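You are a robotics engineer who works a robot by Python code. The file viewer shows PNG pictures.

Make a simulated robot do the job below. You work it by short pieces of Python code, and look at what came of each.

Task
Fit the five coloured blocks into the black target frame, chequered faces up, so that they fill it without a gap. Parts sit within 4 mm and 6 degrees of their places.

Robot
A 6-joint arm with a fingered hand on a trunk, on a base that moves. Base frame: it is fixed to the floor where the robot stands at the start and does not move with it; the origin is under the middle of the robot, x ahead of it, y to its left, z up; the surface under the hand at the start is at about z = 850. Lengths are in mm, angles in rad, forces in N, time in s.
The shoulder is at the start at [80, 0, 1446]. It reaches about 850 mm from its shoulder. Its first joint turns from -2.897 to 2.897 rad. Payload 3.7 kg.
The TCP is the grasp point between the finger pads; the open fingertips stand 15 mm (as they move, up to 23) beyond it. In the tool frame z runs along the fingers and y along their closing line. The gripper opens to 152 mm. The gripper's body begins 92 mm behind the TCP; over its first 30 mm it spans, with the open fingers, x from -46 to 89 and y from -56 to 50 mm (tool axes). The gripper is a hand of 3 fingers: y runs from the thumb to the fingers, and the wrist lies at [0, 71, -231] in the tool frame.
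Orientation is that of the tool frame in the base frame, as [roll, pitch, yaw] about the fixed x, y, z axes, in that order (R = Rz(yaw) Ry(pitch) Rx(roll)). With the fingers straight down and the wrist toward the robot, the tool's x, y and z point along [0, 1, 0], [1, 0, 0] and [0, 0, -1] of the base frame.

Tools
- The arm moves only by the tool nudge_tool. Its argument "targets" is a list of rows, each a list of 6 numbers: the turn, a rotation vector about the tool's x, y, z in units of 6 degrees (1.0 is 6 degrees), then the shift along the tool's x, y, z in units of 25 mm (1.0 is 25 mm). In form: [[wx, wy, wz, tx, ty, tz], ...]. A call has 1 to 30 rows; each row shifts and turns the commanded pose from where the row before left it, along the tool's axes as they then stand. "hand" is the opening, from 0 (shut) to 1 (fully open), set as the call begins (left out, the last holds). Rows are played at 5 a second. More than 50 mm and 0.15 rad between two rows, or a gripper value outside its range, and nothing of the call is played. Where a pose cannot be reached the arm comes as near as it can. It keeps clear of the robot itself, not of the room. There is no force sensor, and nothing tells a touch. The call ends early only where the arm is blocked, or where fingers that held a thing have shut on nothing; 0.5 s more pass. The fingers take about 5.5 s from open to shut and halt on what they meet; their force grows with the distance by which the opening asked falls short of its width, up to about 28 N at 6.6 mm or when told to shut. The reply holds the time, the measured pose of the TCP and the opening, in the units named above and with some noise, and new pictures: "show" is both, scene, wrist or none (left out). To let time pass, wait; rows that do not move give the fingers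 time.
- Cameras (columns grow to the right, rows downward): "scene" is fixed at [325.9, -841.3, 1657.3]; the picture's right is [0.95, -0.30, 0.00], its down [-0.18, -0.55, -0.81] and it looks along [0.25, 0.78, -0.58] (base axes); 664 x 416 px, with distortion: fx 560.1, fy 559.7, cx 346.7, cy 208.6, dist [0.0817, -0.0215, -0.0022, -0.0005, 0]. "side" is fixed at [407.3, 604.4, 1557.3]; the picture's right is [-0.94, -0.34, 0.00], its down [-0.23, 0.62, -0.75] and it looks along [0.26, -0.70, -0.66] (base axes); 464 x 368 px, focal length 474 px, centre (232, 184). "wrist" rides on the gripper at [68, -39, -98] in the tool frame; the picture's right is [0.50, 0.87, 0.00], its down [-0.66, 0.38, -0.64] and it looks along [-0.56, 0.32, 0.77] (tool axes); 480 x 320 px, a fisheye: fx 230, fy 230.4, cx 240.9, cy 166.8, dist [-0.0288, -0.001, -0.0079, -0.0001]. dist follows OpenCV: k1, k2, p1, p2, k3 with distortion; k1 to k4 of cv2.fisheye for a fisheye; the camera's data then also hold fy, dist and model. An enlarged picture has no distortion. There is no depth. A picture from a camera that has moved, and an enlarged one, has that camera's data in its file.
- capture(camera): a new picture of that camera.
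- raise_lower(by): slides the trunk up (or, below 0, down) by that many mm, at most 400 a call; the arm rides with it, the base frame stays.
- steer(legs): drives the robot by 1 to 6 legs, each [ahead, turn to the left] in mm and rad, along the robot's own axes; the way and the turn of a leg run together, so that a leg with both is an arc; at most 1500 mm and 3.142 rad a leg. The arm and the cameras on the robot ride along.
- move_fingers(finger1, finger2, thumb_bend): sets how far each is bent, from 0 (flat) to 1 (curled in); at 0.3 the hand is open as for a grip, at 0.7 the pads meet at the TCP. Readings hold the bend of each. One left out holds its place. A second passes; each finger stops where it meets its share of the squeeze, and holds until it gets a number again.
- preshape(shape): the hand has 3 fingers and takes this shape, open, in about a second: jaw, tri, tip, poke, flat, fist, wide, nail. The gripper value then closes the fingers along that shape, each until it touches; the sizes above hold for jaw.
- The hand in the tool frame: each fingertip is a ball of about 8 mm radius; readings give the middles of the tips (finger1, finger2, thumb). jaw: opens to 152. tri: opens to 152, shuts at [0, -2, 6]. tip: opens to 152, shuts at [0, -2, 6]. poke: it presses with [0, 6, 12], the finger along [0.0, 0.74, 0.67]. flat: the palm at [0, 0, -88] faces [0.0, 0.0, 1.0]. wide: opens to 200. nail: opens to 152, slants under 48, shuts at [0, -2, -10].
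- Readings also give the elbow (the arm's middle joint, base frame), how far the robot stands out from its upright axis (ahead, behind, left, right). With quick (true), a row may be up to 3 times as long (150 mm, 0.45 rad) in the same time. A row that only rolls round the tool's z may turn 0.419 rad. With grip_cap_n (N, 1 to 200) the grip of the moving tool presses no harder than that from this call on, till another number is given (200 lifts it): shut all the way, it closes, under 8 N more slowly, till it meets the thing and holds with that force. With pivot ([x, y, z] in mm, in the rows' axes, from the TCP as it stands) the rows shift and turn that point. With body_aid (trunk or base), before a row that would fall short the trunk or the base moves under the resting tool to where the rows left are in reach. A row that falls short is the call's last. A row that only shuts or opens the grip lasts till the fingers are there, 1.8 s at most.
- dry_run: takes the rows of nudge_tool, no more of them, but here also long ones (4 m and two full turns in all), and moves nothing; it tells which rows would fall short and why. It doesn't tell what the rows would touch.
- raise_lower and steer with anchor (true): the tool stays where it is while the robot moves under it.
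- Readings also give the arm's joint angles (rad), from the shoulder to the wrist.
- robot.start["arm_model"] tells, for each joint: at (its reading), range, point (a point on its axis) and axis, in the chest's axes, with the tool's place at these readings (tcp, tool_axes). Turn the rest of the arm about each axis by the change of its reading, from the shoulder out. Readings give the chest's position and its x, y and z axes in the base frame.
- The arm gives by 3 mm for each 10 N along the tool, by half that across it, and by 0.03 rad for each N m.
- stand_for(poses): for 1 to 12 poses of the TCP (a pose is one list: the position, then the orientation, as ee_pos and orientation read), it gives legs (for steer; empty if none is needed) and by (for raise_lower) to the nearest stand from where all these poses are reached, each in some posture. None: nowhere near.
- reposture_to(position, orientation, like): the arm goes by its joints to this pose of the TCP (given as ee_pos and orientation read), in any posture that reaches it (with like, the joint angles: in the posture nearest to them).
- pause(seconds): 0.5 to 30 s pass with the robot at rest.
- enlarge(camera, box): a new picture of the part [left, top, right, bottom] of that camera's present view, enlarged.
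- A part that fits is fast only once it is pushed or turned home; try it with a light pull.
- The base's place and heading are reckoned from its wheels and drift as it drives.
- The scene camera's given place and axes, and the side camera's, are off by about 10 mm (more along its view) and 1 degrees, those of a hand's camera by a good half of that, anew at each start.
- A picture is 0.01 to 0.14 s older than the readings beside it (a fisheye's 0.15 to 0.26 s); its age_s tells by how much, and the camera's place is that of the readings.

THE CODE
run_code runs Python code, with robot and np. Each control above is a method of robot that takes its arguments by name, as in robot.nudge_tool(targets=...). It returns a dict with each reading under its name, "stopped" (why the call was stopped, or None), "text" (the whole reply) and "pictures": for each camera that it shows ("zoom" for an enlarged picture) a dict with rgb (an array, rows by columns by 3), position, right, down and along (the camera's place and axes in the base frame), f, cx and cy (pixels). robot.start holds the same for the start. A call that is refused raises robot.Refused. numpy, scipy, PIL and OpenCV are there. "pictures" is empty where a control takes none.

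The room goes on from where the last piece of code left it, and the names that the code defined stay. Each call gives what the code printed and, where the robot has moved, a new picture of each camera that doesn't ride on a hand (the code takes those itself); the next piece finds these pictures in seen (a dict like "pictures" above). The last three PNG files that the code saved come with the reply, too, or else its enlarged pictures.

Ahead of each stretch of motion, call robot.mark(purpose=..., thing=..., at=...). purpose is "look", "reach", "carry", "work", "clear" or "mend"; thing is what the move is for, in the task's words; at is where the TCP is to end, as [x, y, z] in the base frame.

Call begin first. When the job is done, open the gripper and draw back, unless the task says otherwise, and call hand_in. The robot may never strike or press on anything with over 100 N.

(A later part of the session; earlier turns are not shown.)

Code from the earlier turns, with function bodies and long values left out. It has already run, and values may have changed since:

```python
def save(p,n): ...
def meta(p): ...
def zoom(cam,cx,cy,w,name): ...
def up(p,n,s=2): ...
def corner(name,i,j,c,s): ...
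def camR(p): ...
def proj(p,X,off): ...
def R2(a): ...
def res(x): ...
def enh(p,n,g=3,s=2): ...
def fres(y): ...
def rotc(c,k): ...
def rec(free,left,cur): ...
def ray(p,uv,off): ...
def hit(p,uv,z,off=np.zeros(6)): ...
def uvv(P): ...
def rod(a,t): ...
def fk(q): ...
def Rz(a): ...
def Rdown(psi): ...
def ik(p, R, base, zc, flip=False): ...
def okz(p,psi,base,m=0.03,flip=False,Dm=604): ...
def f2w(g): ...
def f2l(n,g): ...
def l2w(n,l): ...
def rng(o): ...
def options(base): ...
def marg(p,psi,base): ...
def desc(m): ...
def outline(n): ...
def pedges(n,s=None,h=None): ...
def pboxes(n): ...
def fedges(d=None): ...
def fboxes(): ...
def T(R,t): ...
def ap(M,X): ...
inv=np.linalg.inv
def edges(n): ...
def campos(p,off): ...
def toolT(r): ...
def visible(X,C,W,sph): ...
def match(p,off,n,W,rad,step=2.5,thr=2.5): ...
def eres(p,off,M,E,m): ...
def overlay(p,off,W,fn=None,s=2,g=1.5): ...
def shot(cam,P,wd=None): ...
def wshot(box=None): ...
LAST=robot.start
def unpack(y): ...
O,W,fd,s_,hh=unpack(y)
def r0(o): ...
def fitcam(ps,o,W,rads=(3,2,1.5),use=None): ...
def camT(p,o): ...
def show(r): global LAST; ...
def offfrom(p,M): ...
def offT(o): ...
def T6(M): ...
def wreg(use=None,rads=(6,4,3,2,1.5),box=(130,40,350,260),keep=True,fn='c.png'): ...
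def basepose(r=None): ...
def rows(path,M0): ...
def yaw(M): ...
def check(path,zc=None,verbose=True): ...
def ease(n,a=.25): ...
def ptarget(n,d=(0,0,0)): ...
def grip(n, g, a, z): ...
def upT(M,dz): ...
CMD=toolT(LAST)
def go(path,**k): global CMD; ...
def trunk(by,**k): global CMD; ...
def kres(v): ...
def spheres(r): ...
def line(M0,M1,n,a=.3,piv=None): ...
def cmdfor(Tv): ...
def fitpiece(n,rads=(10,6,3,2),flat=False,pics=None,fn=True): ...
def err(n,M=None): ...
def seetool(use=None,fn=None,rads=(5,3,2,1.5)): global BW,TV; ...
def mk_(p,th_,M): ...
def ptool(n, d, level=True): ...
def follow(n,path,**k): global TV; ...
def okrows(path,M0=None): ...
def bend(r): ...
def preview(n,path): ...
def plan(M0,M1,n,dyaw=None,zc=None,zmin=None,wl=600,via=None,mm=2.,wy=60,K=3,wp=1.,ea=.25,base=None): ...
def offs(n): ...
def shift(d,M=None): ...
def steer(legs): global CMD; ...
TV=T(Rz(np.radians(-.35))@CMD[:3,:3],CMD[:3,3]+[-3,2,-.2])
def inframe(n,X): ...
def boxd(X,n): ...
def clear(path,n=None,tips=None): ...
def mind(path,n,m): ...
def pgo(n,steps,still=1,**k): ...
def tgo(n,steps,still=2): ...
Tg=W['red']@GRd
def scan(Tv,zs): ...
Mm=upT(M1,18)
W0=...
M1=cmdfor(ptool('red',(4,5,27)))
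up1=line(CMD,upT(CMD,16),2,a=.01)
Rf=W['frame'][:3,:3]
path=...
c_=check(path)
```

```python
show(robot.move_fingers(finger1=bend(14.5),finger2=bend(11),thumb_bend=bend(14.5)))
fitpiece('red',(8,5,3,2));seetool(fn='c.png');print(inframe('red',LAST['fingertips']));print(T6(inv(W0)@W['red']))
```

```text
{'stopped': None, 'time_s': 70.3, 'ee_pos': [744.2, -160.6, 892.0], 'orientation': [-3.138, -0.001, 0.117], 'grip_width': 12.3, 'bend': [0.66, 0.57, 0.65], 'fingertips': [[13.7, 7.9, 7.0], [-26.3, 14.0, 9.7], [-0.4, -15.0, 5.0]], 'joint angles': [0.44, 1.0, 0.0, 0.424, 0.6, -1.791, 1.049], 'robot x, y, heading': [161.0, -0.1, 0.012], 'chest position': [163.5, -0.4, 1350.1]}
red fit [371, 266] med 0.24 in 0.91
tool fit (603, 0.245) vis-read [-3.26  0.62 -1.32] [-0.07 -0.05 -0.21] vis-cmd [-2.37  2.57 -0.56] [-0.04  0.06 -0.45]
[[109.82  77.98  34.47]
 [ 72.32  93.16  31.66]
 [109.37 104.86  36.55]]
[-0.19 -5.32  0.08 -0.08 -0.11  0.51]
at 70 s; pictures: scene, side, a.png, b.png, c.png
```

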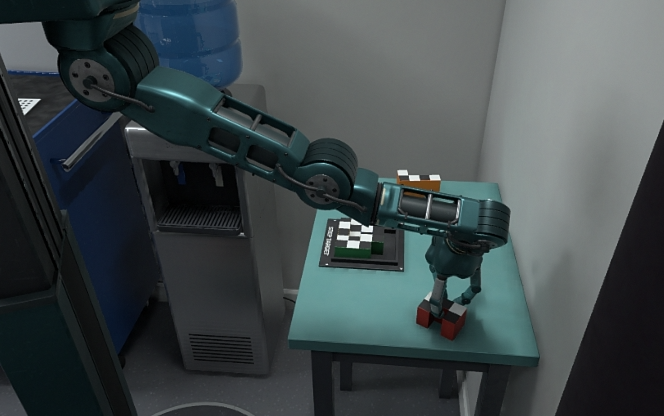

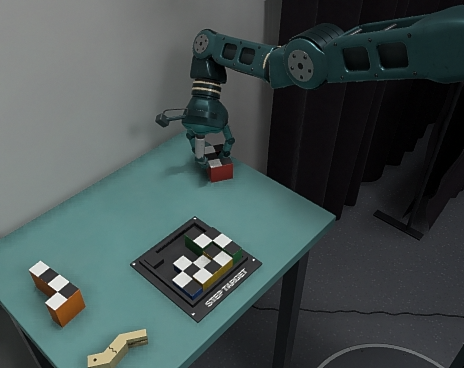

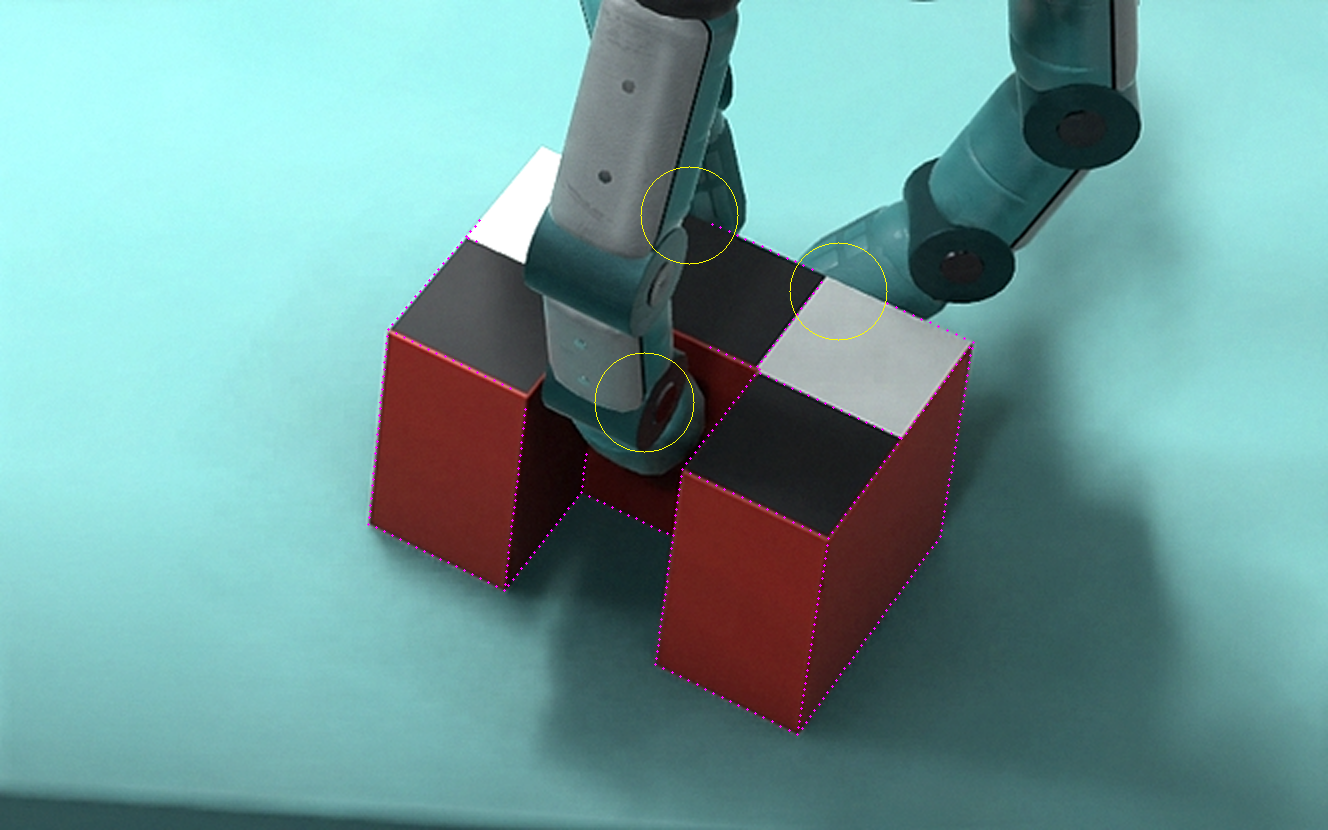

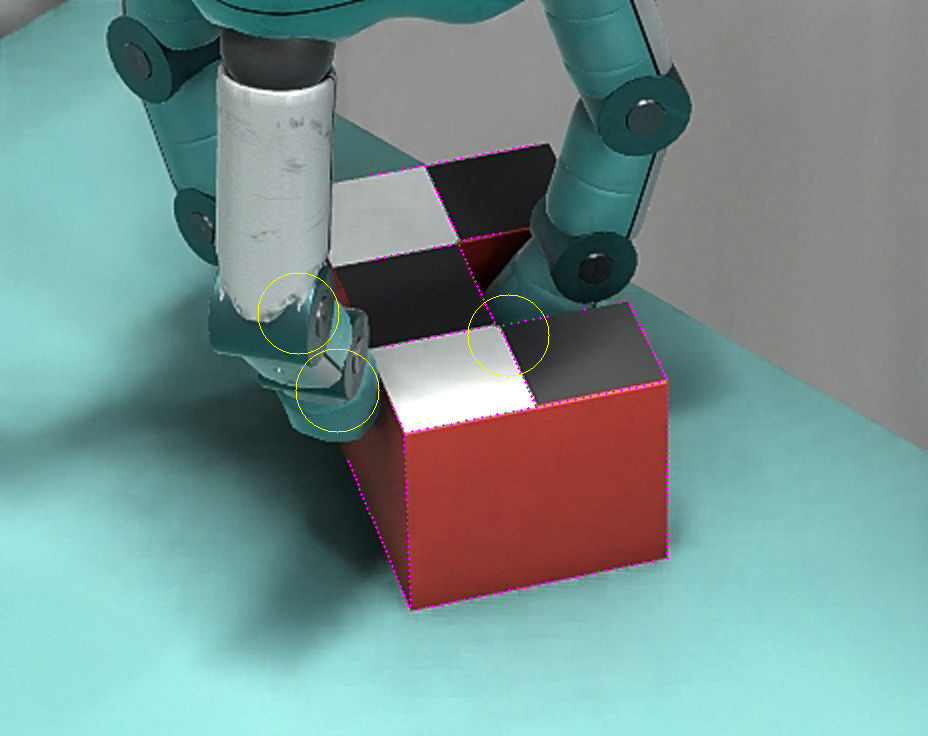

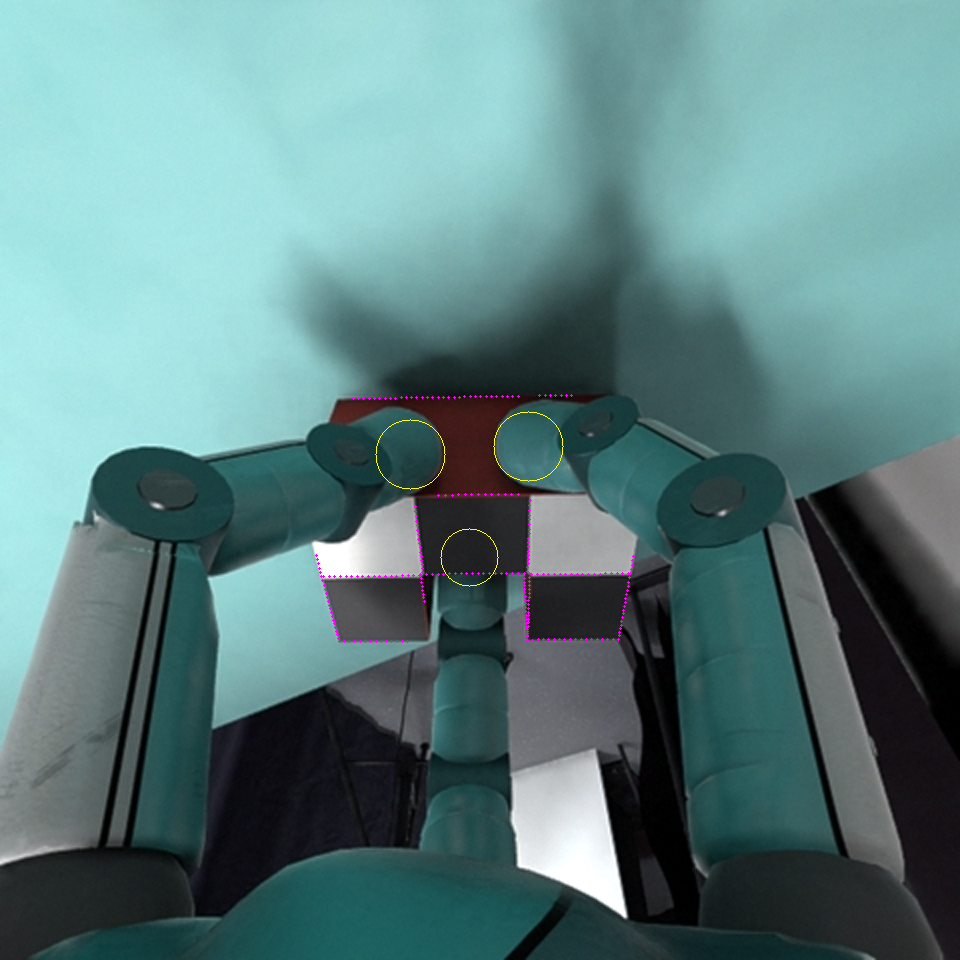

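```python
mk_('carry','red block',ptool('red',(0,0,0)))
up1=line(CMD,upT(CMD,20),3,a=.01);follow('red',up1+[up1[-1]]);print(inframe('red',LAST['fingertips']))
```

```text
{'stopped': None, 'time_s': 71.6, 'ee_pos': [745.0, -160.6, 911.5], 'orientation': [-3.137, -0.001, 0.117], 'grip_width': 15.5, 'bend': [0.65, 0.57, 0.66], 'fingertips': [[14.5, 8.7, 5.7], [-26.3, 14.0, 9.7], [-0.2, -16.8, 6.5]], 'joint angles': [0.44, 0.955, 0.0, 0.597, 0.623, -1.897, 1.126], 'robot x, y, heading': [161.0, -0.1, 0.012], 'chest position': [163.9, -0.7, 1350.1]}
  meas-cmd [1.7  1.95 0.25] [ 0.08  0.11 -0.24]
red fit [368, 267] med 0.22 in 0.91
red off (frame axes) [ 144.69 -251.4    12.81] deg [-2.87 -4.47 59.18] corners min [ 100.59 -294.29    8.64] max [ 191.34 -212.98   16.76]
tool fit (688, 0.243) vis-read [-3.36  0.63 -0.96] [-0.29  0.47 -0.14] vis-cmd [-1.67  2.58 -0.7 ] [-0.2   0.58 -0.38]
slip [ 2.45  2.08 -6.93  2.93 -4.59 -0.66]
[[110.61  76.85  35.61]
 [ 72.53  92.89  34.74]
 [110.68 106.25  37.24]]
at 72 s; pictures: scene, side, a.png, b.png, c.png
```

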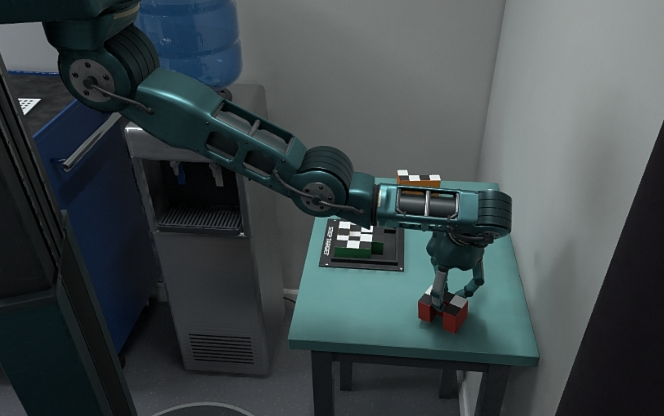

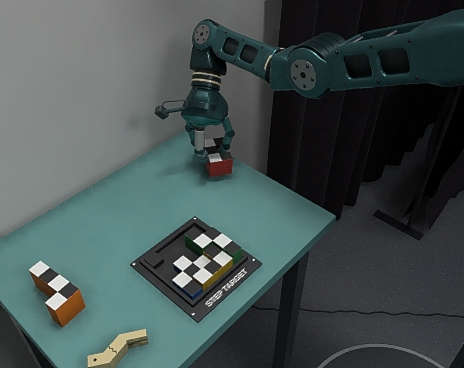

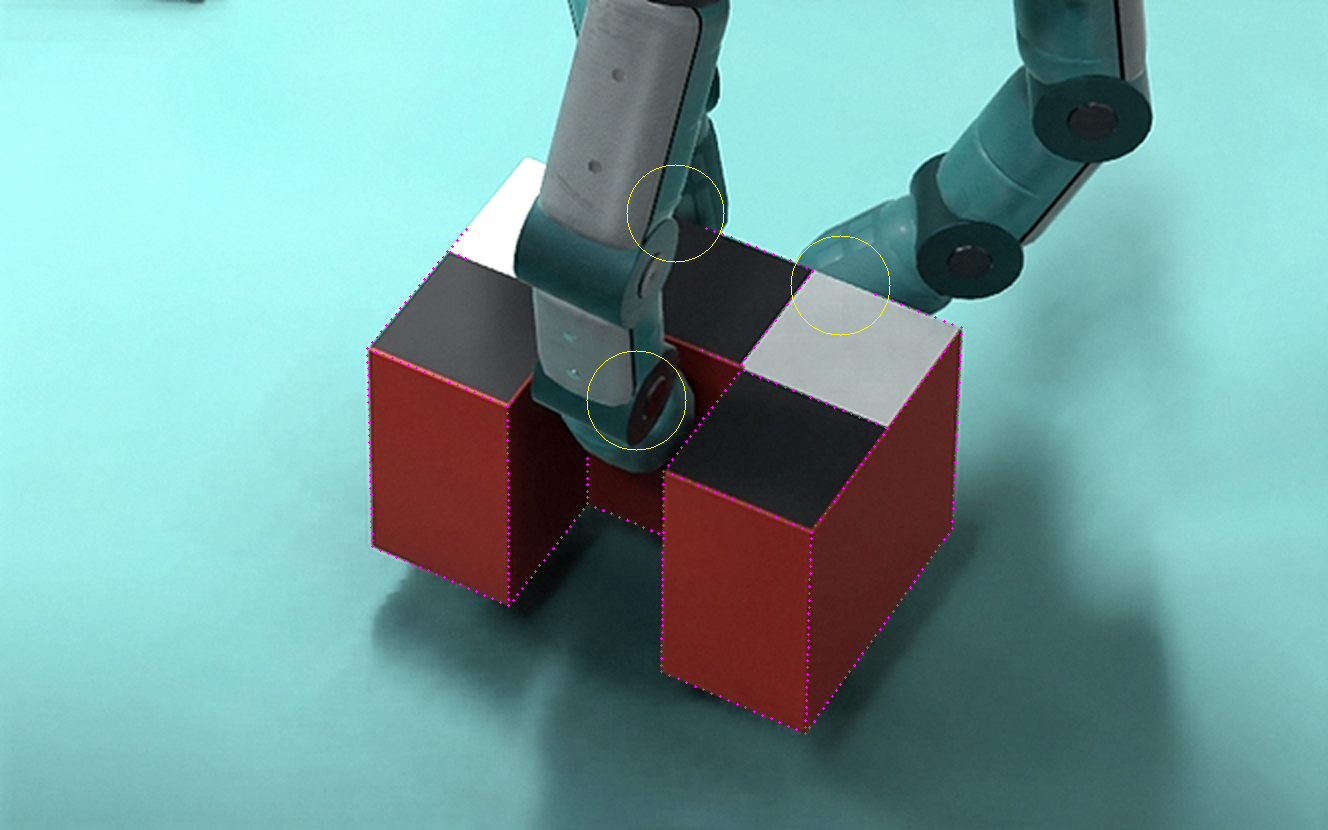

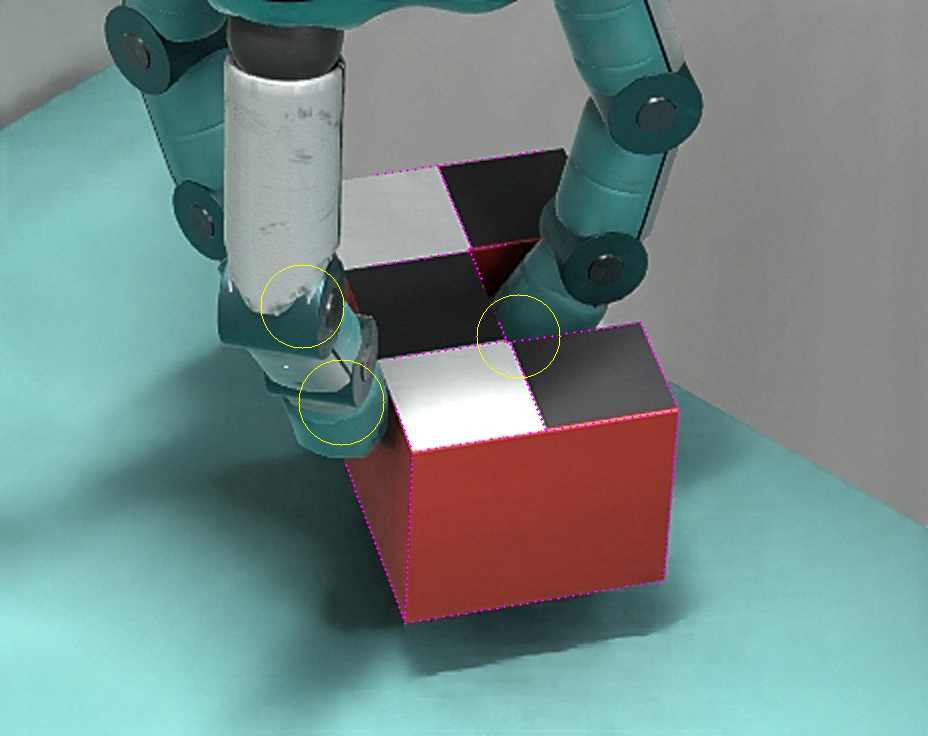

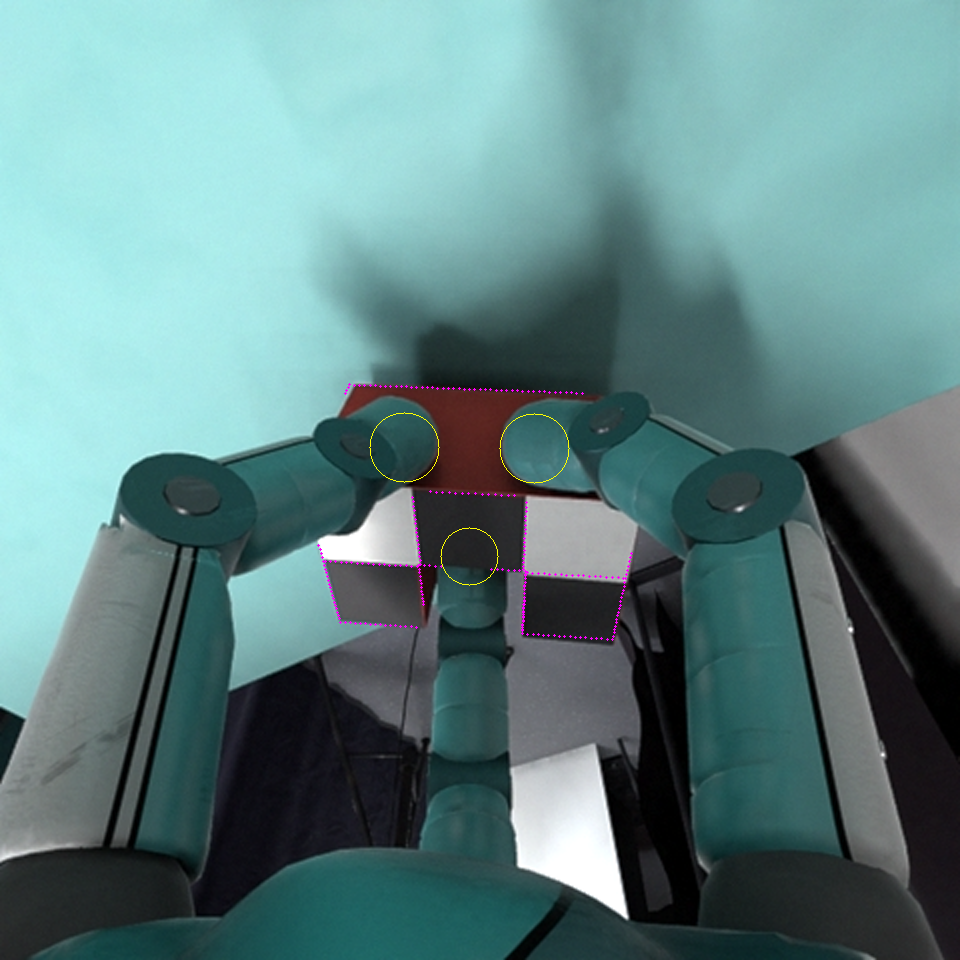

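```python
H0=inv(TV)@W['red'];show(robot.pause(seconds=0.6));fitpiece('red');err('red');seetool(fn='c.png');print('slip',T6(inv(H0)@inv(TV)@W['red']));print(inframe('red',LAST['fingertips']))
```

```text
{'stopped': None, 'time_s': 72.2, 'ee_pos': [745.2, -160.8, 911.3], 'orientation': [-3.137, -0.003, 0.117], 'grip_width': 15.4, 'bend': [0.65, 0.57, 0.66], 'fingertips': [[14.5, 8.7, 5.7], [-26.3, 14.0, 9.7], [-0.2, -16.8, 6.5]], 'joint angles': [0.44, 0.956, 0.0, 0.592, 0.623, -1.894, 1.122], 'robot x, y, heading': [161.0, -0.1, 0.012], 'chest position': [163.8, -0.7, 1350.1]}
red fit [367, 269] med 0.24 in 0.9
red off (frame axes) [ 144.26 -251.09   12.37] deg [-1.8  -4.   59.22] corners min [ 100.1  -293.97    8.9 ] max [ 190.97 -212.68   15.63]
tool fit (694, 0.242) vis-read [-4.04  0.43 -1.72] [-0.05  0.2  -0.24] vis-cmd [-2.14  2.18 -1.66] [ 0.05  0.2  -0.49]
slip [-0.42  0.27  1.65 -0.33  1.15  0.13]
[[110.02  77.    35.35]
 [ 71.98  93.1   33.94]
 [110.14 106.42  36.4 ]]
at 72 s; pictures: scene, side, a.png, b.png, c.png
```

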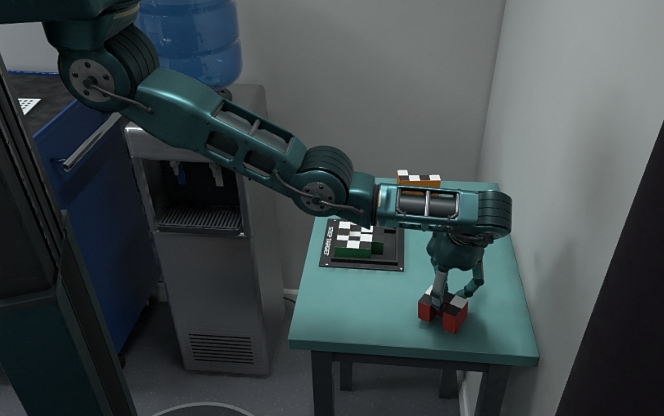

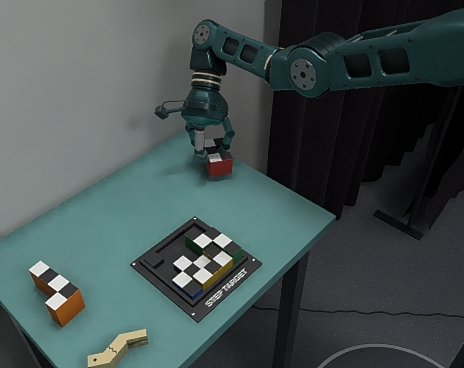

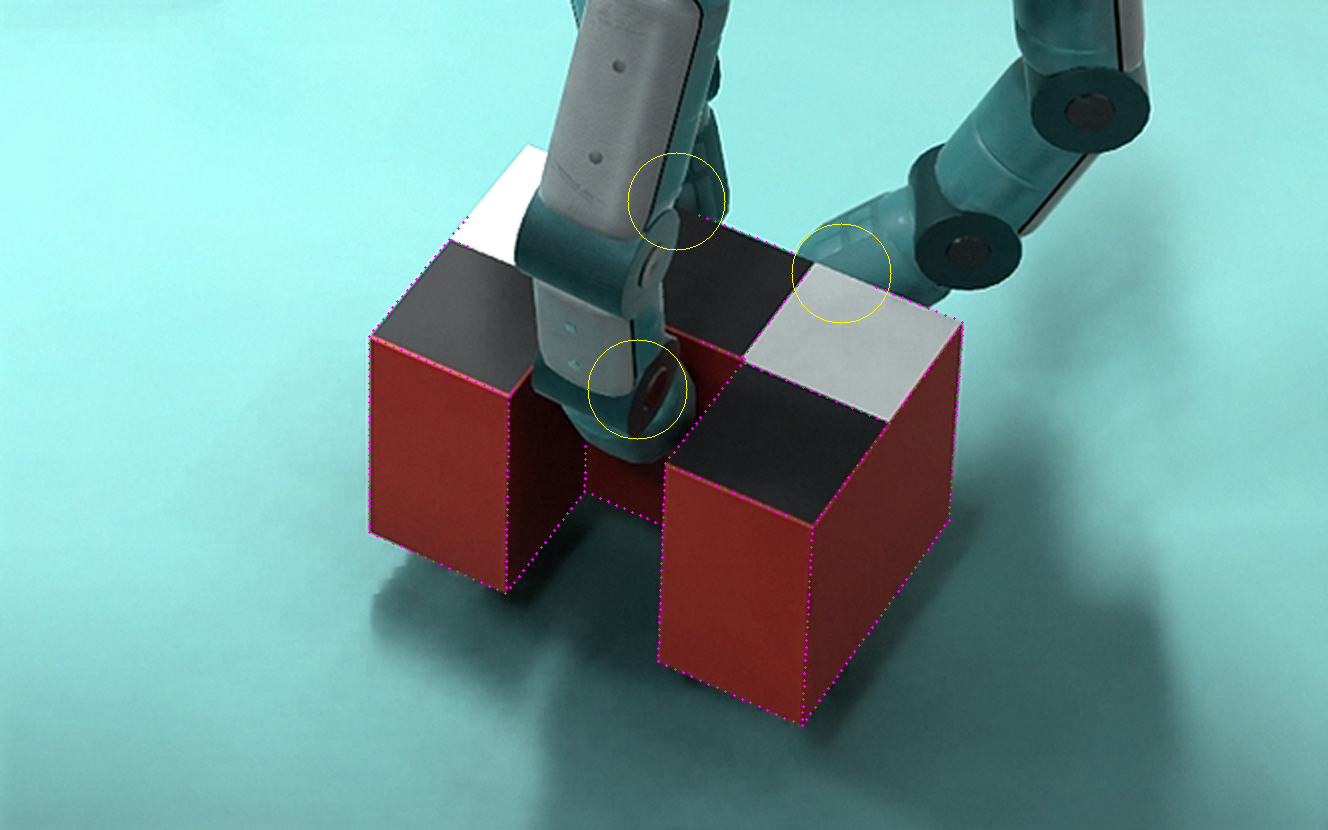

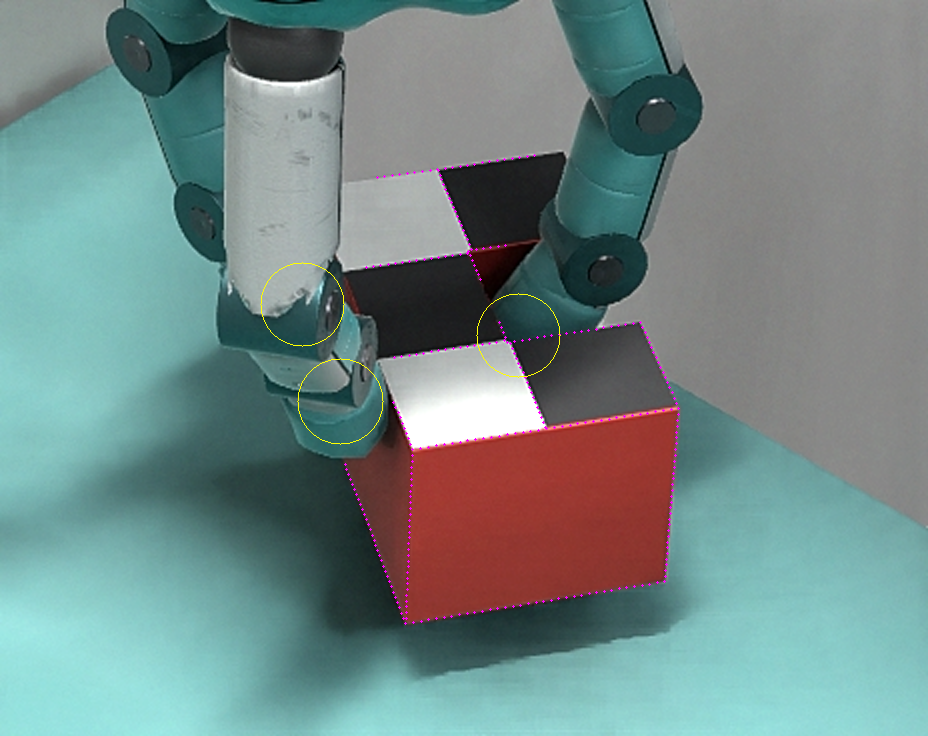

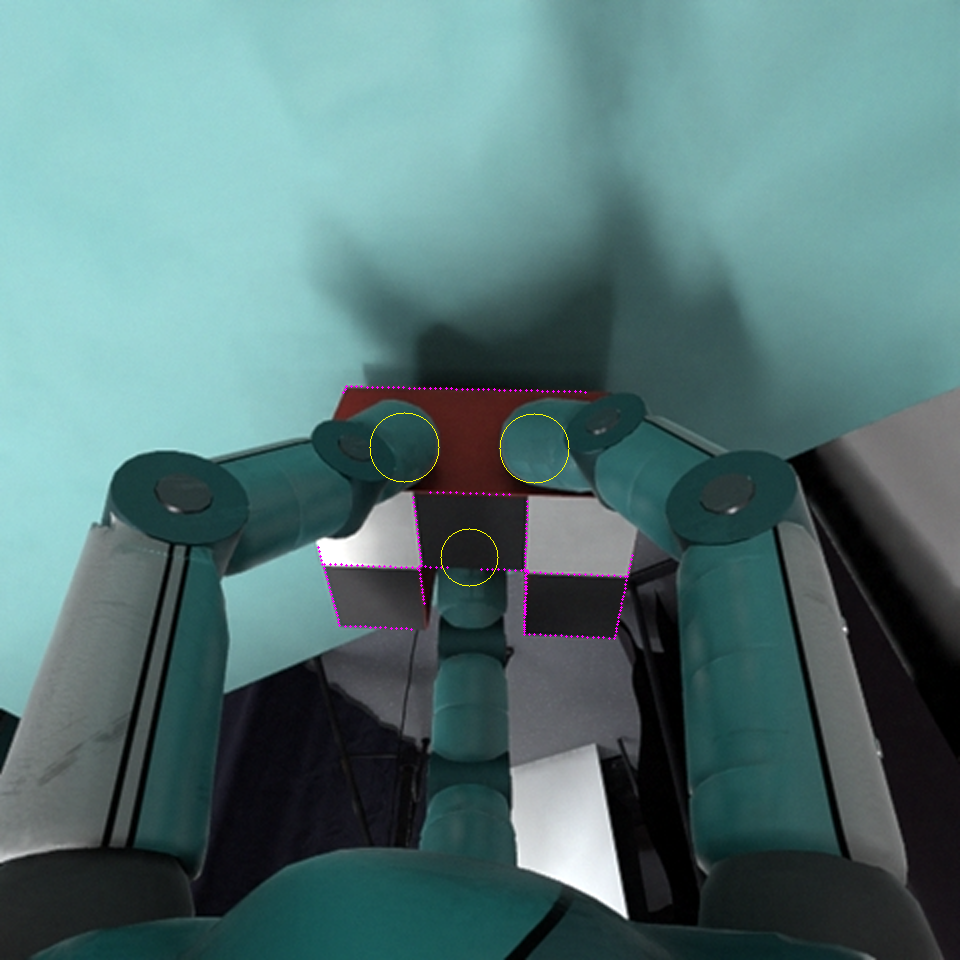

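```python
M1=cmdfor(ptool('red',(5,7,29)))
path=plan(CMD,M1,19,via=[CMD[:3,3]+[0,35,25],M1[:3,3]+Rf@[125,-30,18],M1[:3,3]+Rf@[35,18,14]],zmin=lambda s,p:min(925,CMD[2,3]+200*s),mm=1.5,wy=100,wp=2);c_=check(path,verbose=False);print(c_[:,0].round(0));clear(path,'red')
if okrows(path) and mind(path,'red','green')>6:
    follow('red',path+[path[-1]]*2);print(inframe('red',LAST['fingertips']))
```

```text
[ 5.  4.  4.  3.  4.  7.  9. 13. 16. 19. 22. 25. 27. 28. 25. 21. 19. 18. 17.]
t15 t20 t27 t36 t46 t53 t58 f47 g44 g35 g31 g28 g16 g9 g7 g8 g9 g9 g9
0.073 28.2 every row is in reach
{'stopped': None, 'time_s': 76.4, 'ee_pos': [721.3, 107.8, 929.2], 'orientation': [-3.106, 0.064, -0.914], 'grip_width': 15.4, 'bend': [0.65, 0.57, 0.66], 'fingertips': [[14.5, 8.7, 5.7], [-26.3, 14.0, 9.7], [-0.2, -16.8, 6.5]], 'joint angles': [-0.101, 0.454, 0.0, 1.627, 0.4, -1.454, 2.707], 'robot x, y, heading': [161.0, -0.1, 0.012], 'chest position': [163.8, -0.5, 1350.1]}
  meas-cmd [1.36 0.55 2.12] [ 0.1  -0.12 -0.13]
red fit [298, 348] med 0.24 in 0.85
red off (frame axes) [ 6.48  7.38 30.9 ] deg [ 0.01 -0.11  0.07] corners min [ 6.43  7.35 30.84] max [ 6.52  7.41 30.96]
tool fit (1069, 0.248) vis-read [-2.04  1.54 -1.81] [ 0.16  0.08 -0.12] vis-cmd [-0.68  2.09  0.31] [ 0.26 -0.04 -0.26]
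slip [ 0.02  0.12 -0.11  0.01 -0.1  -0.16]
[[110.06  77.12  35.36]
 [ 71.97  93.11  33.98]
 [110.09 106.54  36.46]]
at 76 s; pictures: scene, side, a.png, b.png, c.png
```

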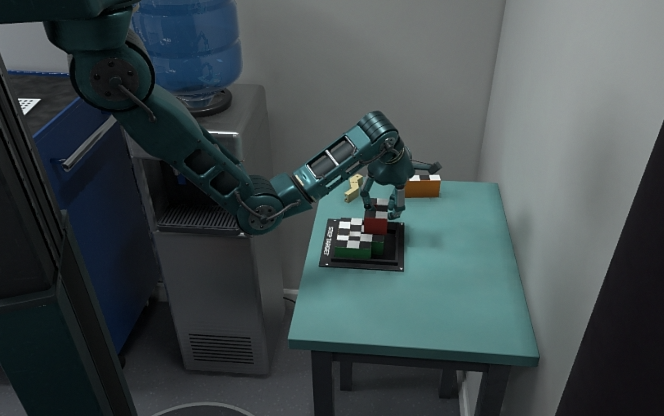

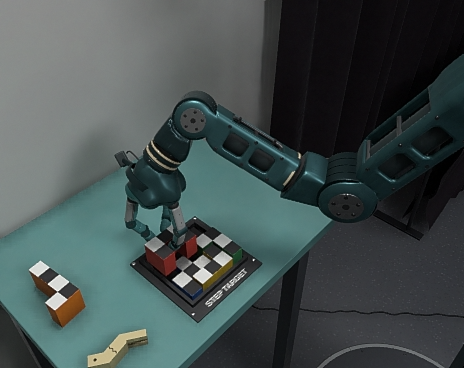

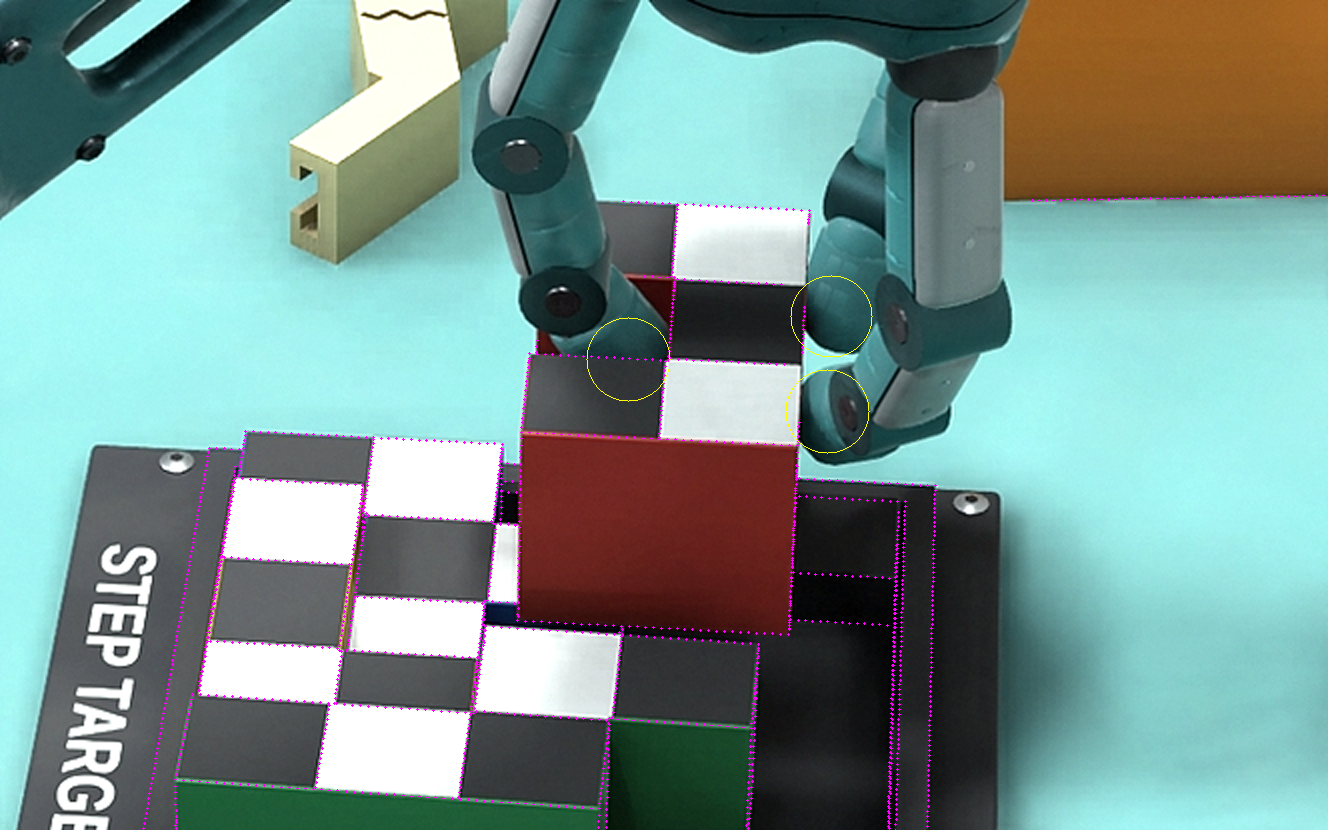

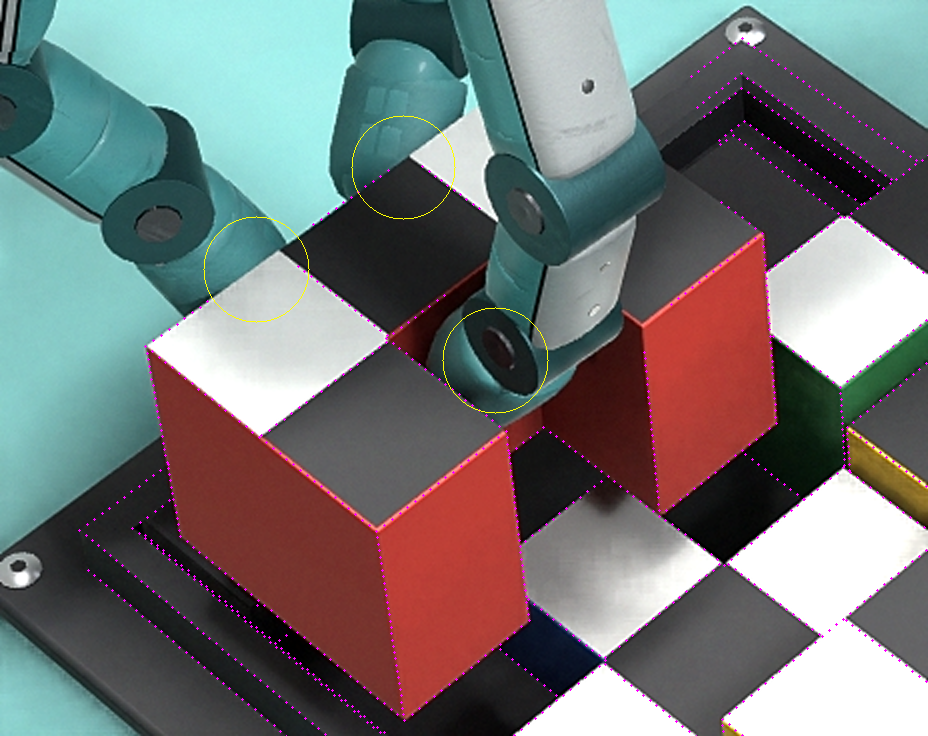

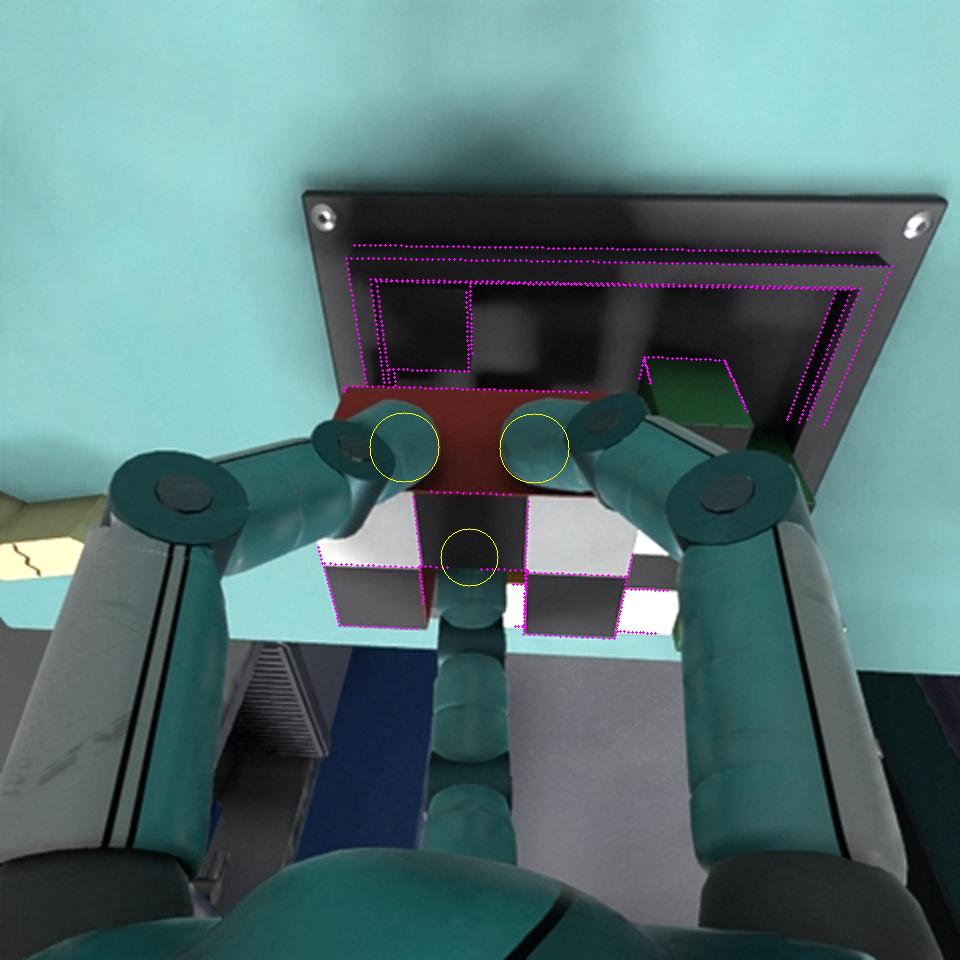

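```python
tgo('red',[((1.4,.6,22.8),3)])
d=offs('red')
if abs(d[1]-.55)<.55 and d[0]>0:
    tgo('red',[((.8,.5,18),1),((-.1,.3,14),2)])
```

```text
margin 17.4 D 467.4
0.0 3.9 every row is in reach
{'stopped': None, 'time_s': 77.5, 'ee_pos': [714.9, 103.5, 919.9], 'orientation': [-3.107, 0.063, -0.916], 'grip_width': 15.4, 'bend': [0.65, 0.57, 0.66], 'fingertips': [[14.5, 8.7, 5.7], [-26.3, 14.0, 9.7], [-0.2, -16.8, 6.5]], 'joint angles': [-0.093, 0.426, 0.0, 1.642, 0.405, -1.445, 2.695], 'robot x, y, heading': [161.0, -0.1, 0.012], 'chest position': [163.8, -0.6, 1350.1]}
  meas-cmd [2.26 0.56 0.92] [ 0.02 -0.11 -0.24]
red fit [275, 358] med 0.24 in 0.78
red off (frame axes) [ 2.27  0.64 22.58] deg [-0.   -0.01  0.11] corners min [ 2.19  0.59 22.57] max [ 2.34  0.68 22.58]
tool fit (1050, 0.303) vis-read [-1.66  1.   -1.19] [ 0.18  0.09 -0.2 ] vis-cmd [ 0.6   1.56 -0.27] [ 0.2  -0.02 -0.45]
slip [ 0.1  -0.67  0.44 -0.1   0.04  0.23]
margin 18.1 D 466.9
0.0 4.8 every row is in reach
{'stopped': None, 'time_s': 78.6, 'ee_pos': [712.5, 103.6, 911.6], 'orientation': [-3.108, 0.066, -0.916], 'grip_width': 15.4, 'bend': [0.65, 0.57, 0.66], 'fingertips': [[14.5, 8.7, 5.7], [-26.3, 14.0, 9.7], [-0.2, -16.8, 6.5]], 'joint angles': [-0.093, 0.412, 0.0, 1.632, 0.407, -1.422, 2.684], 'robot x, y, heading': [161.0, -0.1, 0.012], 'chest position': [163.8, -0.5, 1350.1]}
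  meas-cmd [2.17 0.06 1.2 ] [ 0.12  0.04 -0.24]
red fit [245, 304] med 0.23 in 0.79
red off (frame axes) [ 0.08 -0.16 14.15] deg [ 0.1  -0.12  0.01] corners min [ 0.08 -0.16 14.03] max [ 0.09 -0.16 14.27]
tool fit (1018, 0.246) vis-read [-2.32  1.16 -1.2 ] [ 0.05  0.02 -0.21] vis-cmd [-0.14  1.22 -0.  ] [ 0.17  0.06 -0.45]
slip [-0.22  0.85 -0.11  0.18  0.16 -0.09]
at 79 s; pictures: scene, side, a.png, b.png, c.png
```

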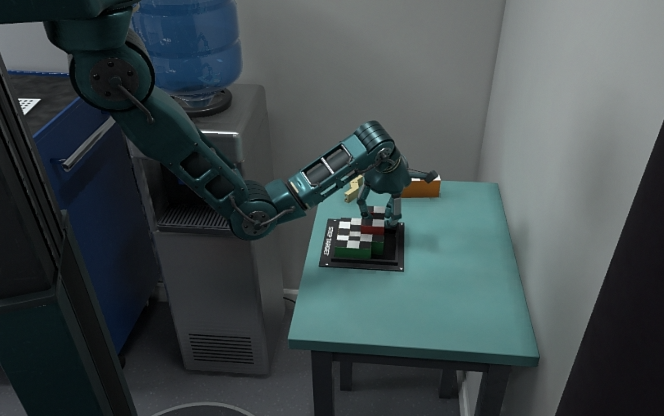

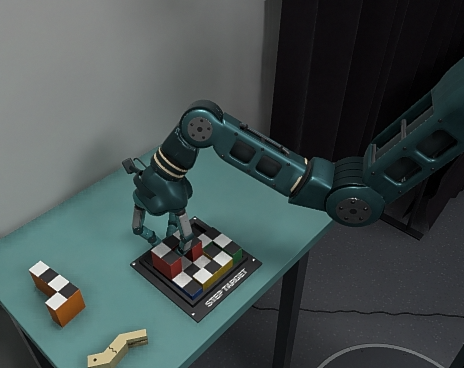

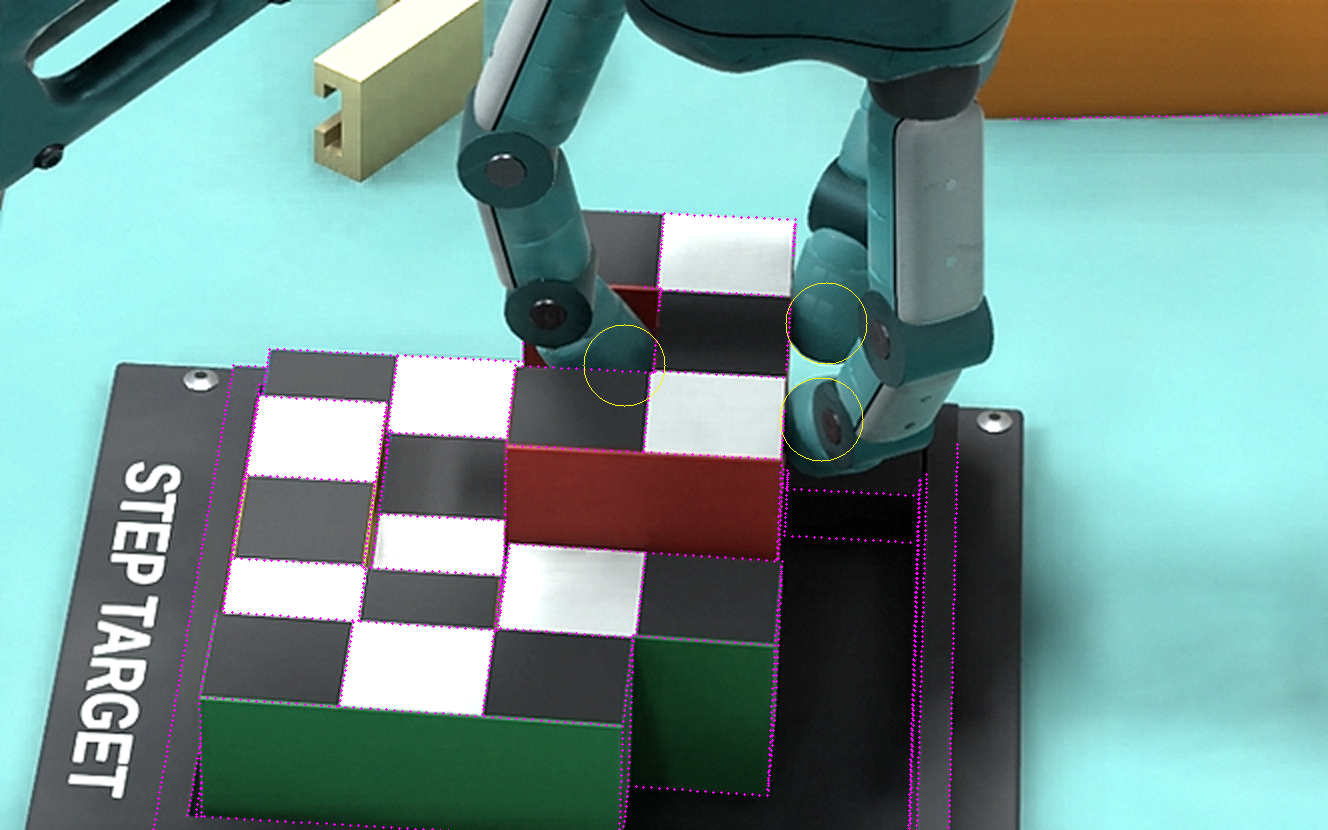

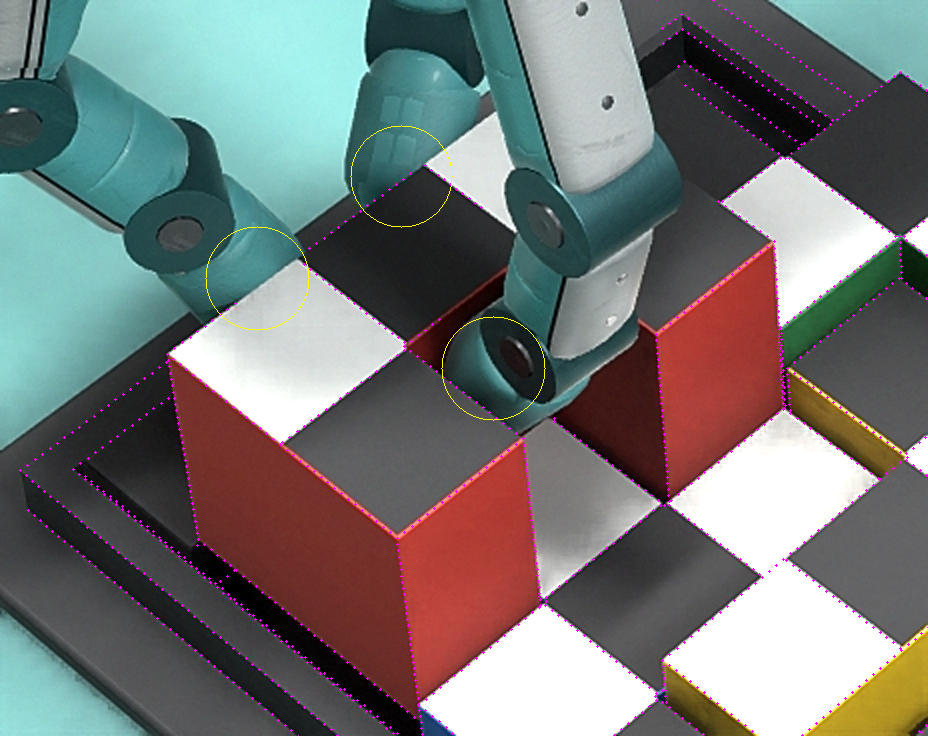

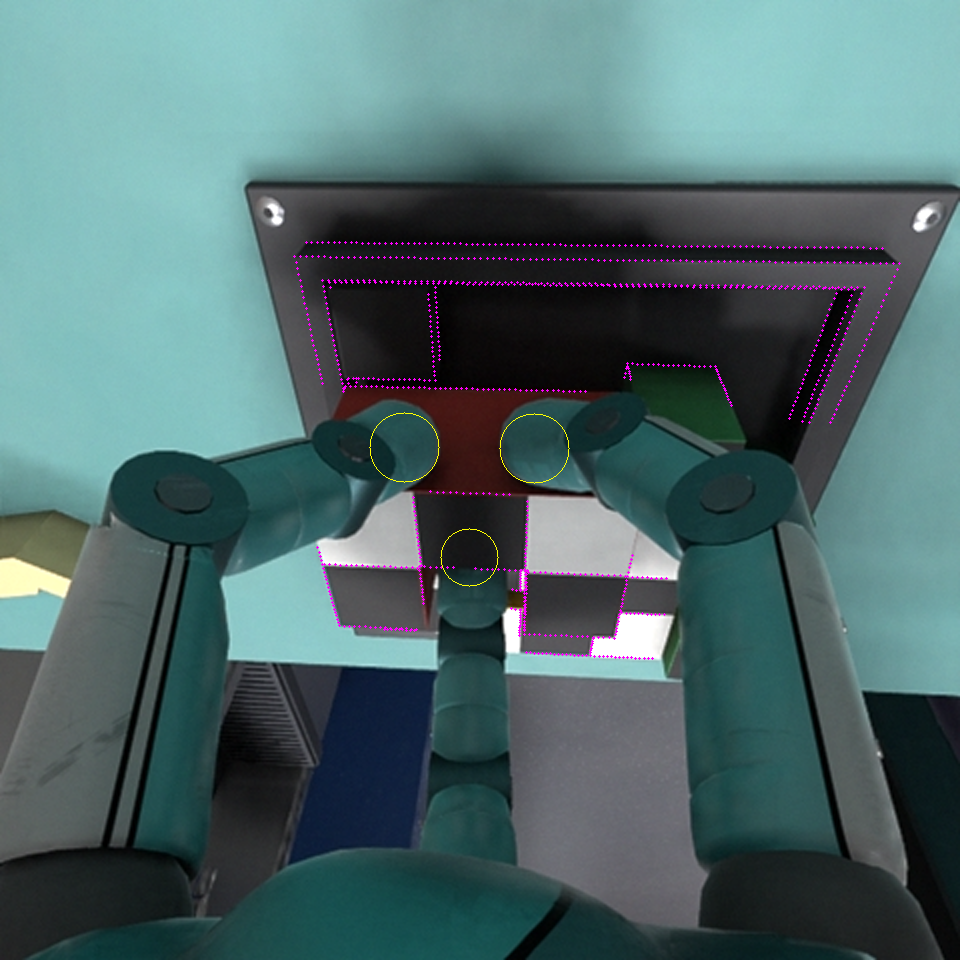

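```python
tgo('red',[((-.15,0,9),2),((-.15,0,2),2),((-.15,0,.1),1)])
d=offs('red')
if abs(d[0])<1 and abs(d[1])<1 and d[2]<.8:
    mk_('clear','red block',upT(TV,25))
    show(robot.move_fingers(finger1=bend(27),finger2=bend(36),thumb_bend=bend(27)));fitpiece('red',(4,3,2));err('red');seetool(fn='c.png');print(ap(inv(W['frame'])@TV,LAST['fingertips']))
```

```text
margin 18.5 D 473.4
0.0 3.5 every row is in reach
{'stopped': None, 'time_s': 80.1, 'ee_pos': [711.9, 105.1, 898.9], 'orientation': [-3.108, 0.066, -0.916], 'grip_width': 15.4, 'bend': [0.65, 0.57, 0.66], 'fingertips': [[14.5, 8.7, 5.7], [-26.3, 14.0, 9.7], [-0.2, -16.8, 6.5]], 'joint angles': [-0.096, 0.398, 0.0, 1.6, 0.407, -1.381, 2.67], 'robot x, y, heading': [161.0, -0.1, 0.012], 'chest position': [163.7, -0.5, 1350.1]}
  meas-cmd [1.72 1.32 2.55] [ 0.12  0.04 -0.24]
red fit [208, 233] med 0.23 in 0.81
red off (frame axes) [-0.96  0.75  0.74] deg [-0.06 -0.15 -0.08] corners min [-1.02  0.72  0.62] max [-0.91  0.79  0.84]
tool fit (1021, 0.258) vis-read [-2.14  0.99 -1.91] [ 0.03  0.05 -0.18] vis-cmd [-0.42  2.31  0.64] [ 0.15  0.09 -0.42]
slip [ 0.06 -0.05 -0.13  0.04 -0.14 -0.12]
{'stopped': None, 'time_s': 81.2, 'ee_pos': [712.0, 105.0, 899.4], 'orientation': [-3.108, 0.066, -0.916], 'grip_width': 32.4, 'bend': [0.6, 0.54, 0.6], 'fingertips': [[24.5, 13.5, 5.9], [-32.4, 18.8, 6.7], [0.5, -27.8, 6.9]], 'joint angles': [-0.096, 0.4, 0.0, 1.602, 0.407, -1.382, 2.67], 'robot x, y, heading': [161.0, -0.1, 0.012], 'chest position': [163.6, -0.5, 1350.1]}
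red fit [279, 243] med 0.24 in 0.82
red off (frame axes) [-0.96  0.7   0.15] deg [-0.11 -0.15 -0.07] corners min [-1.    0.68  0.  ] max [-0.92  0.74  0.28]
tool fit (1067, 0.252) vis-read [-2.17  1.1  -1.78] [ 0.02  0.   -0.19] vis-cmd [-0.35  2.32  1.27] [ 0.14  0.04 -0.43]
[[115.19  68.73  35.55]
 [ 63.35  92.64  38.35]
 [115.18 116.47  37.54]]
at 81 s; pictures: scene, side, a.png, b.png, c.png
```

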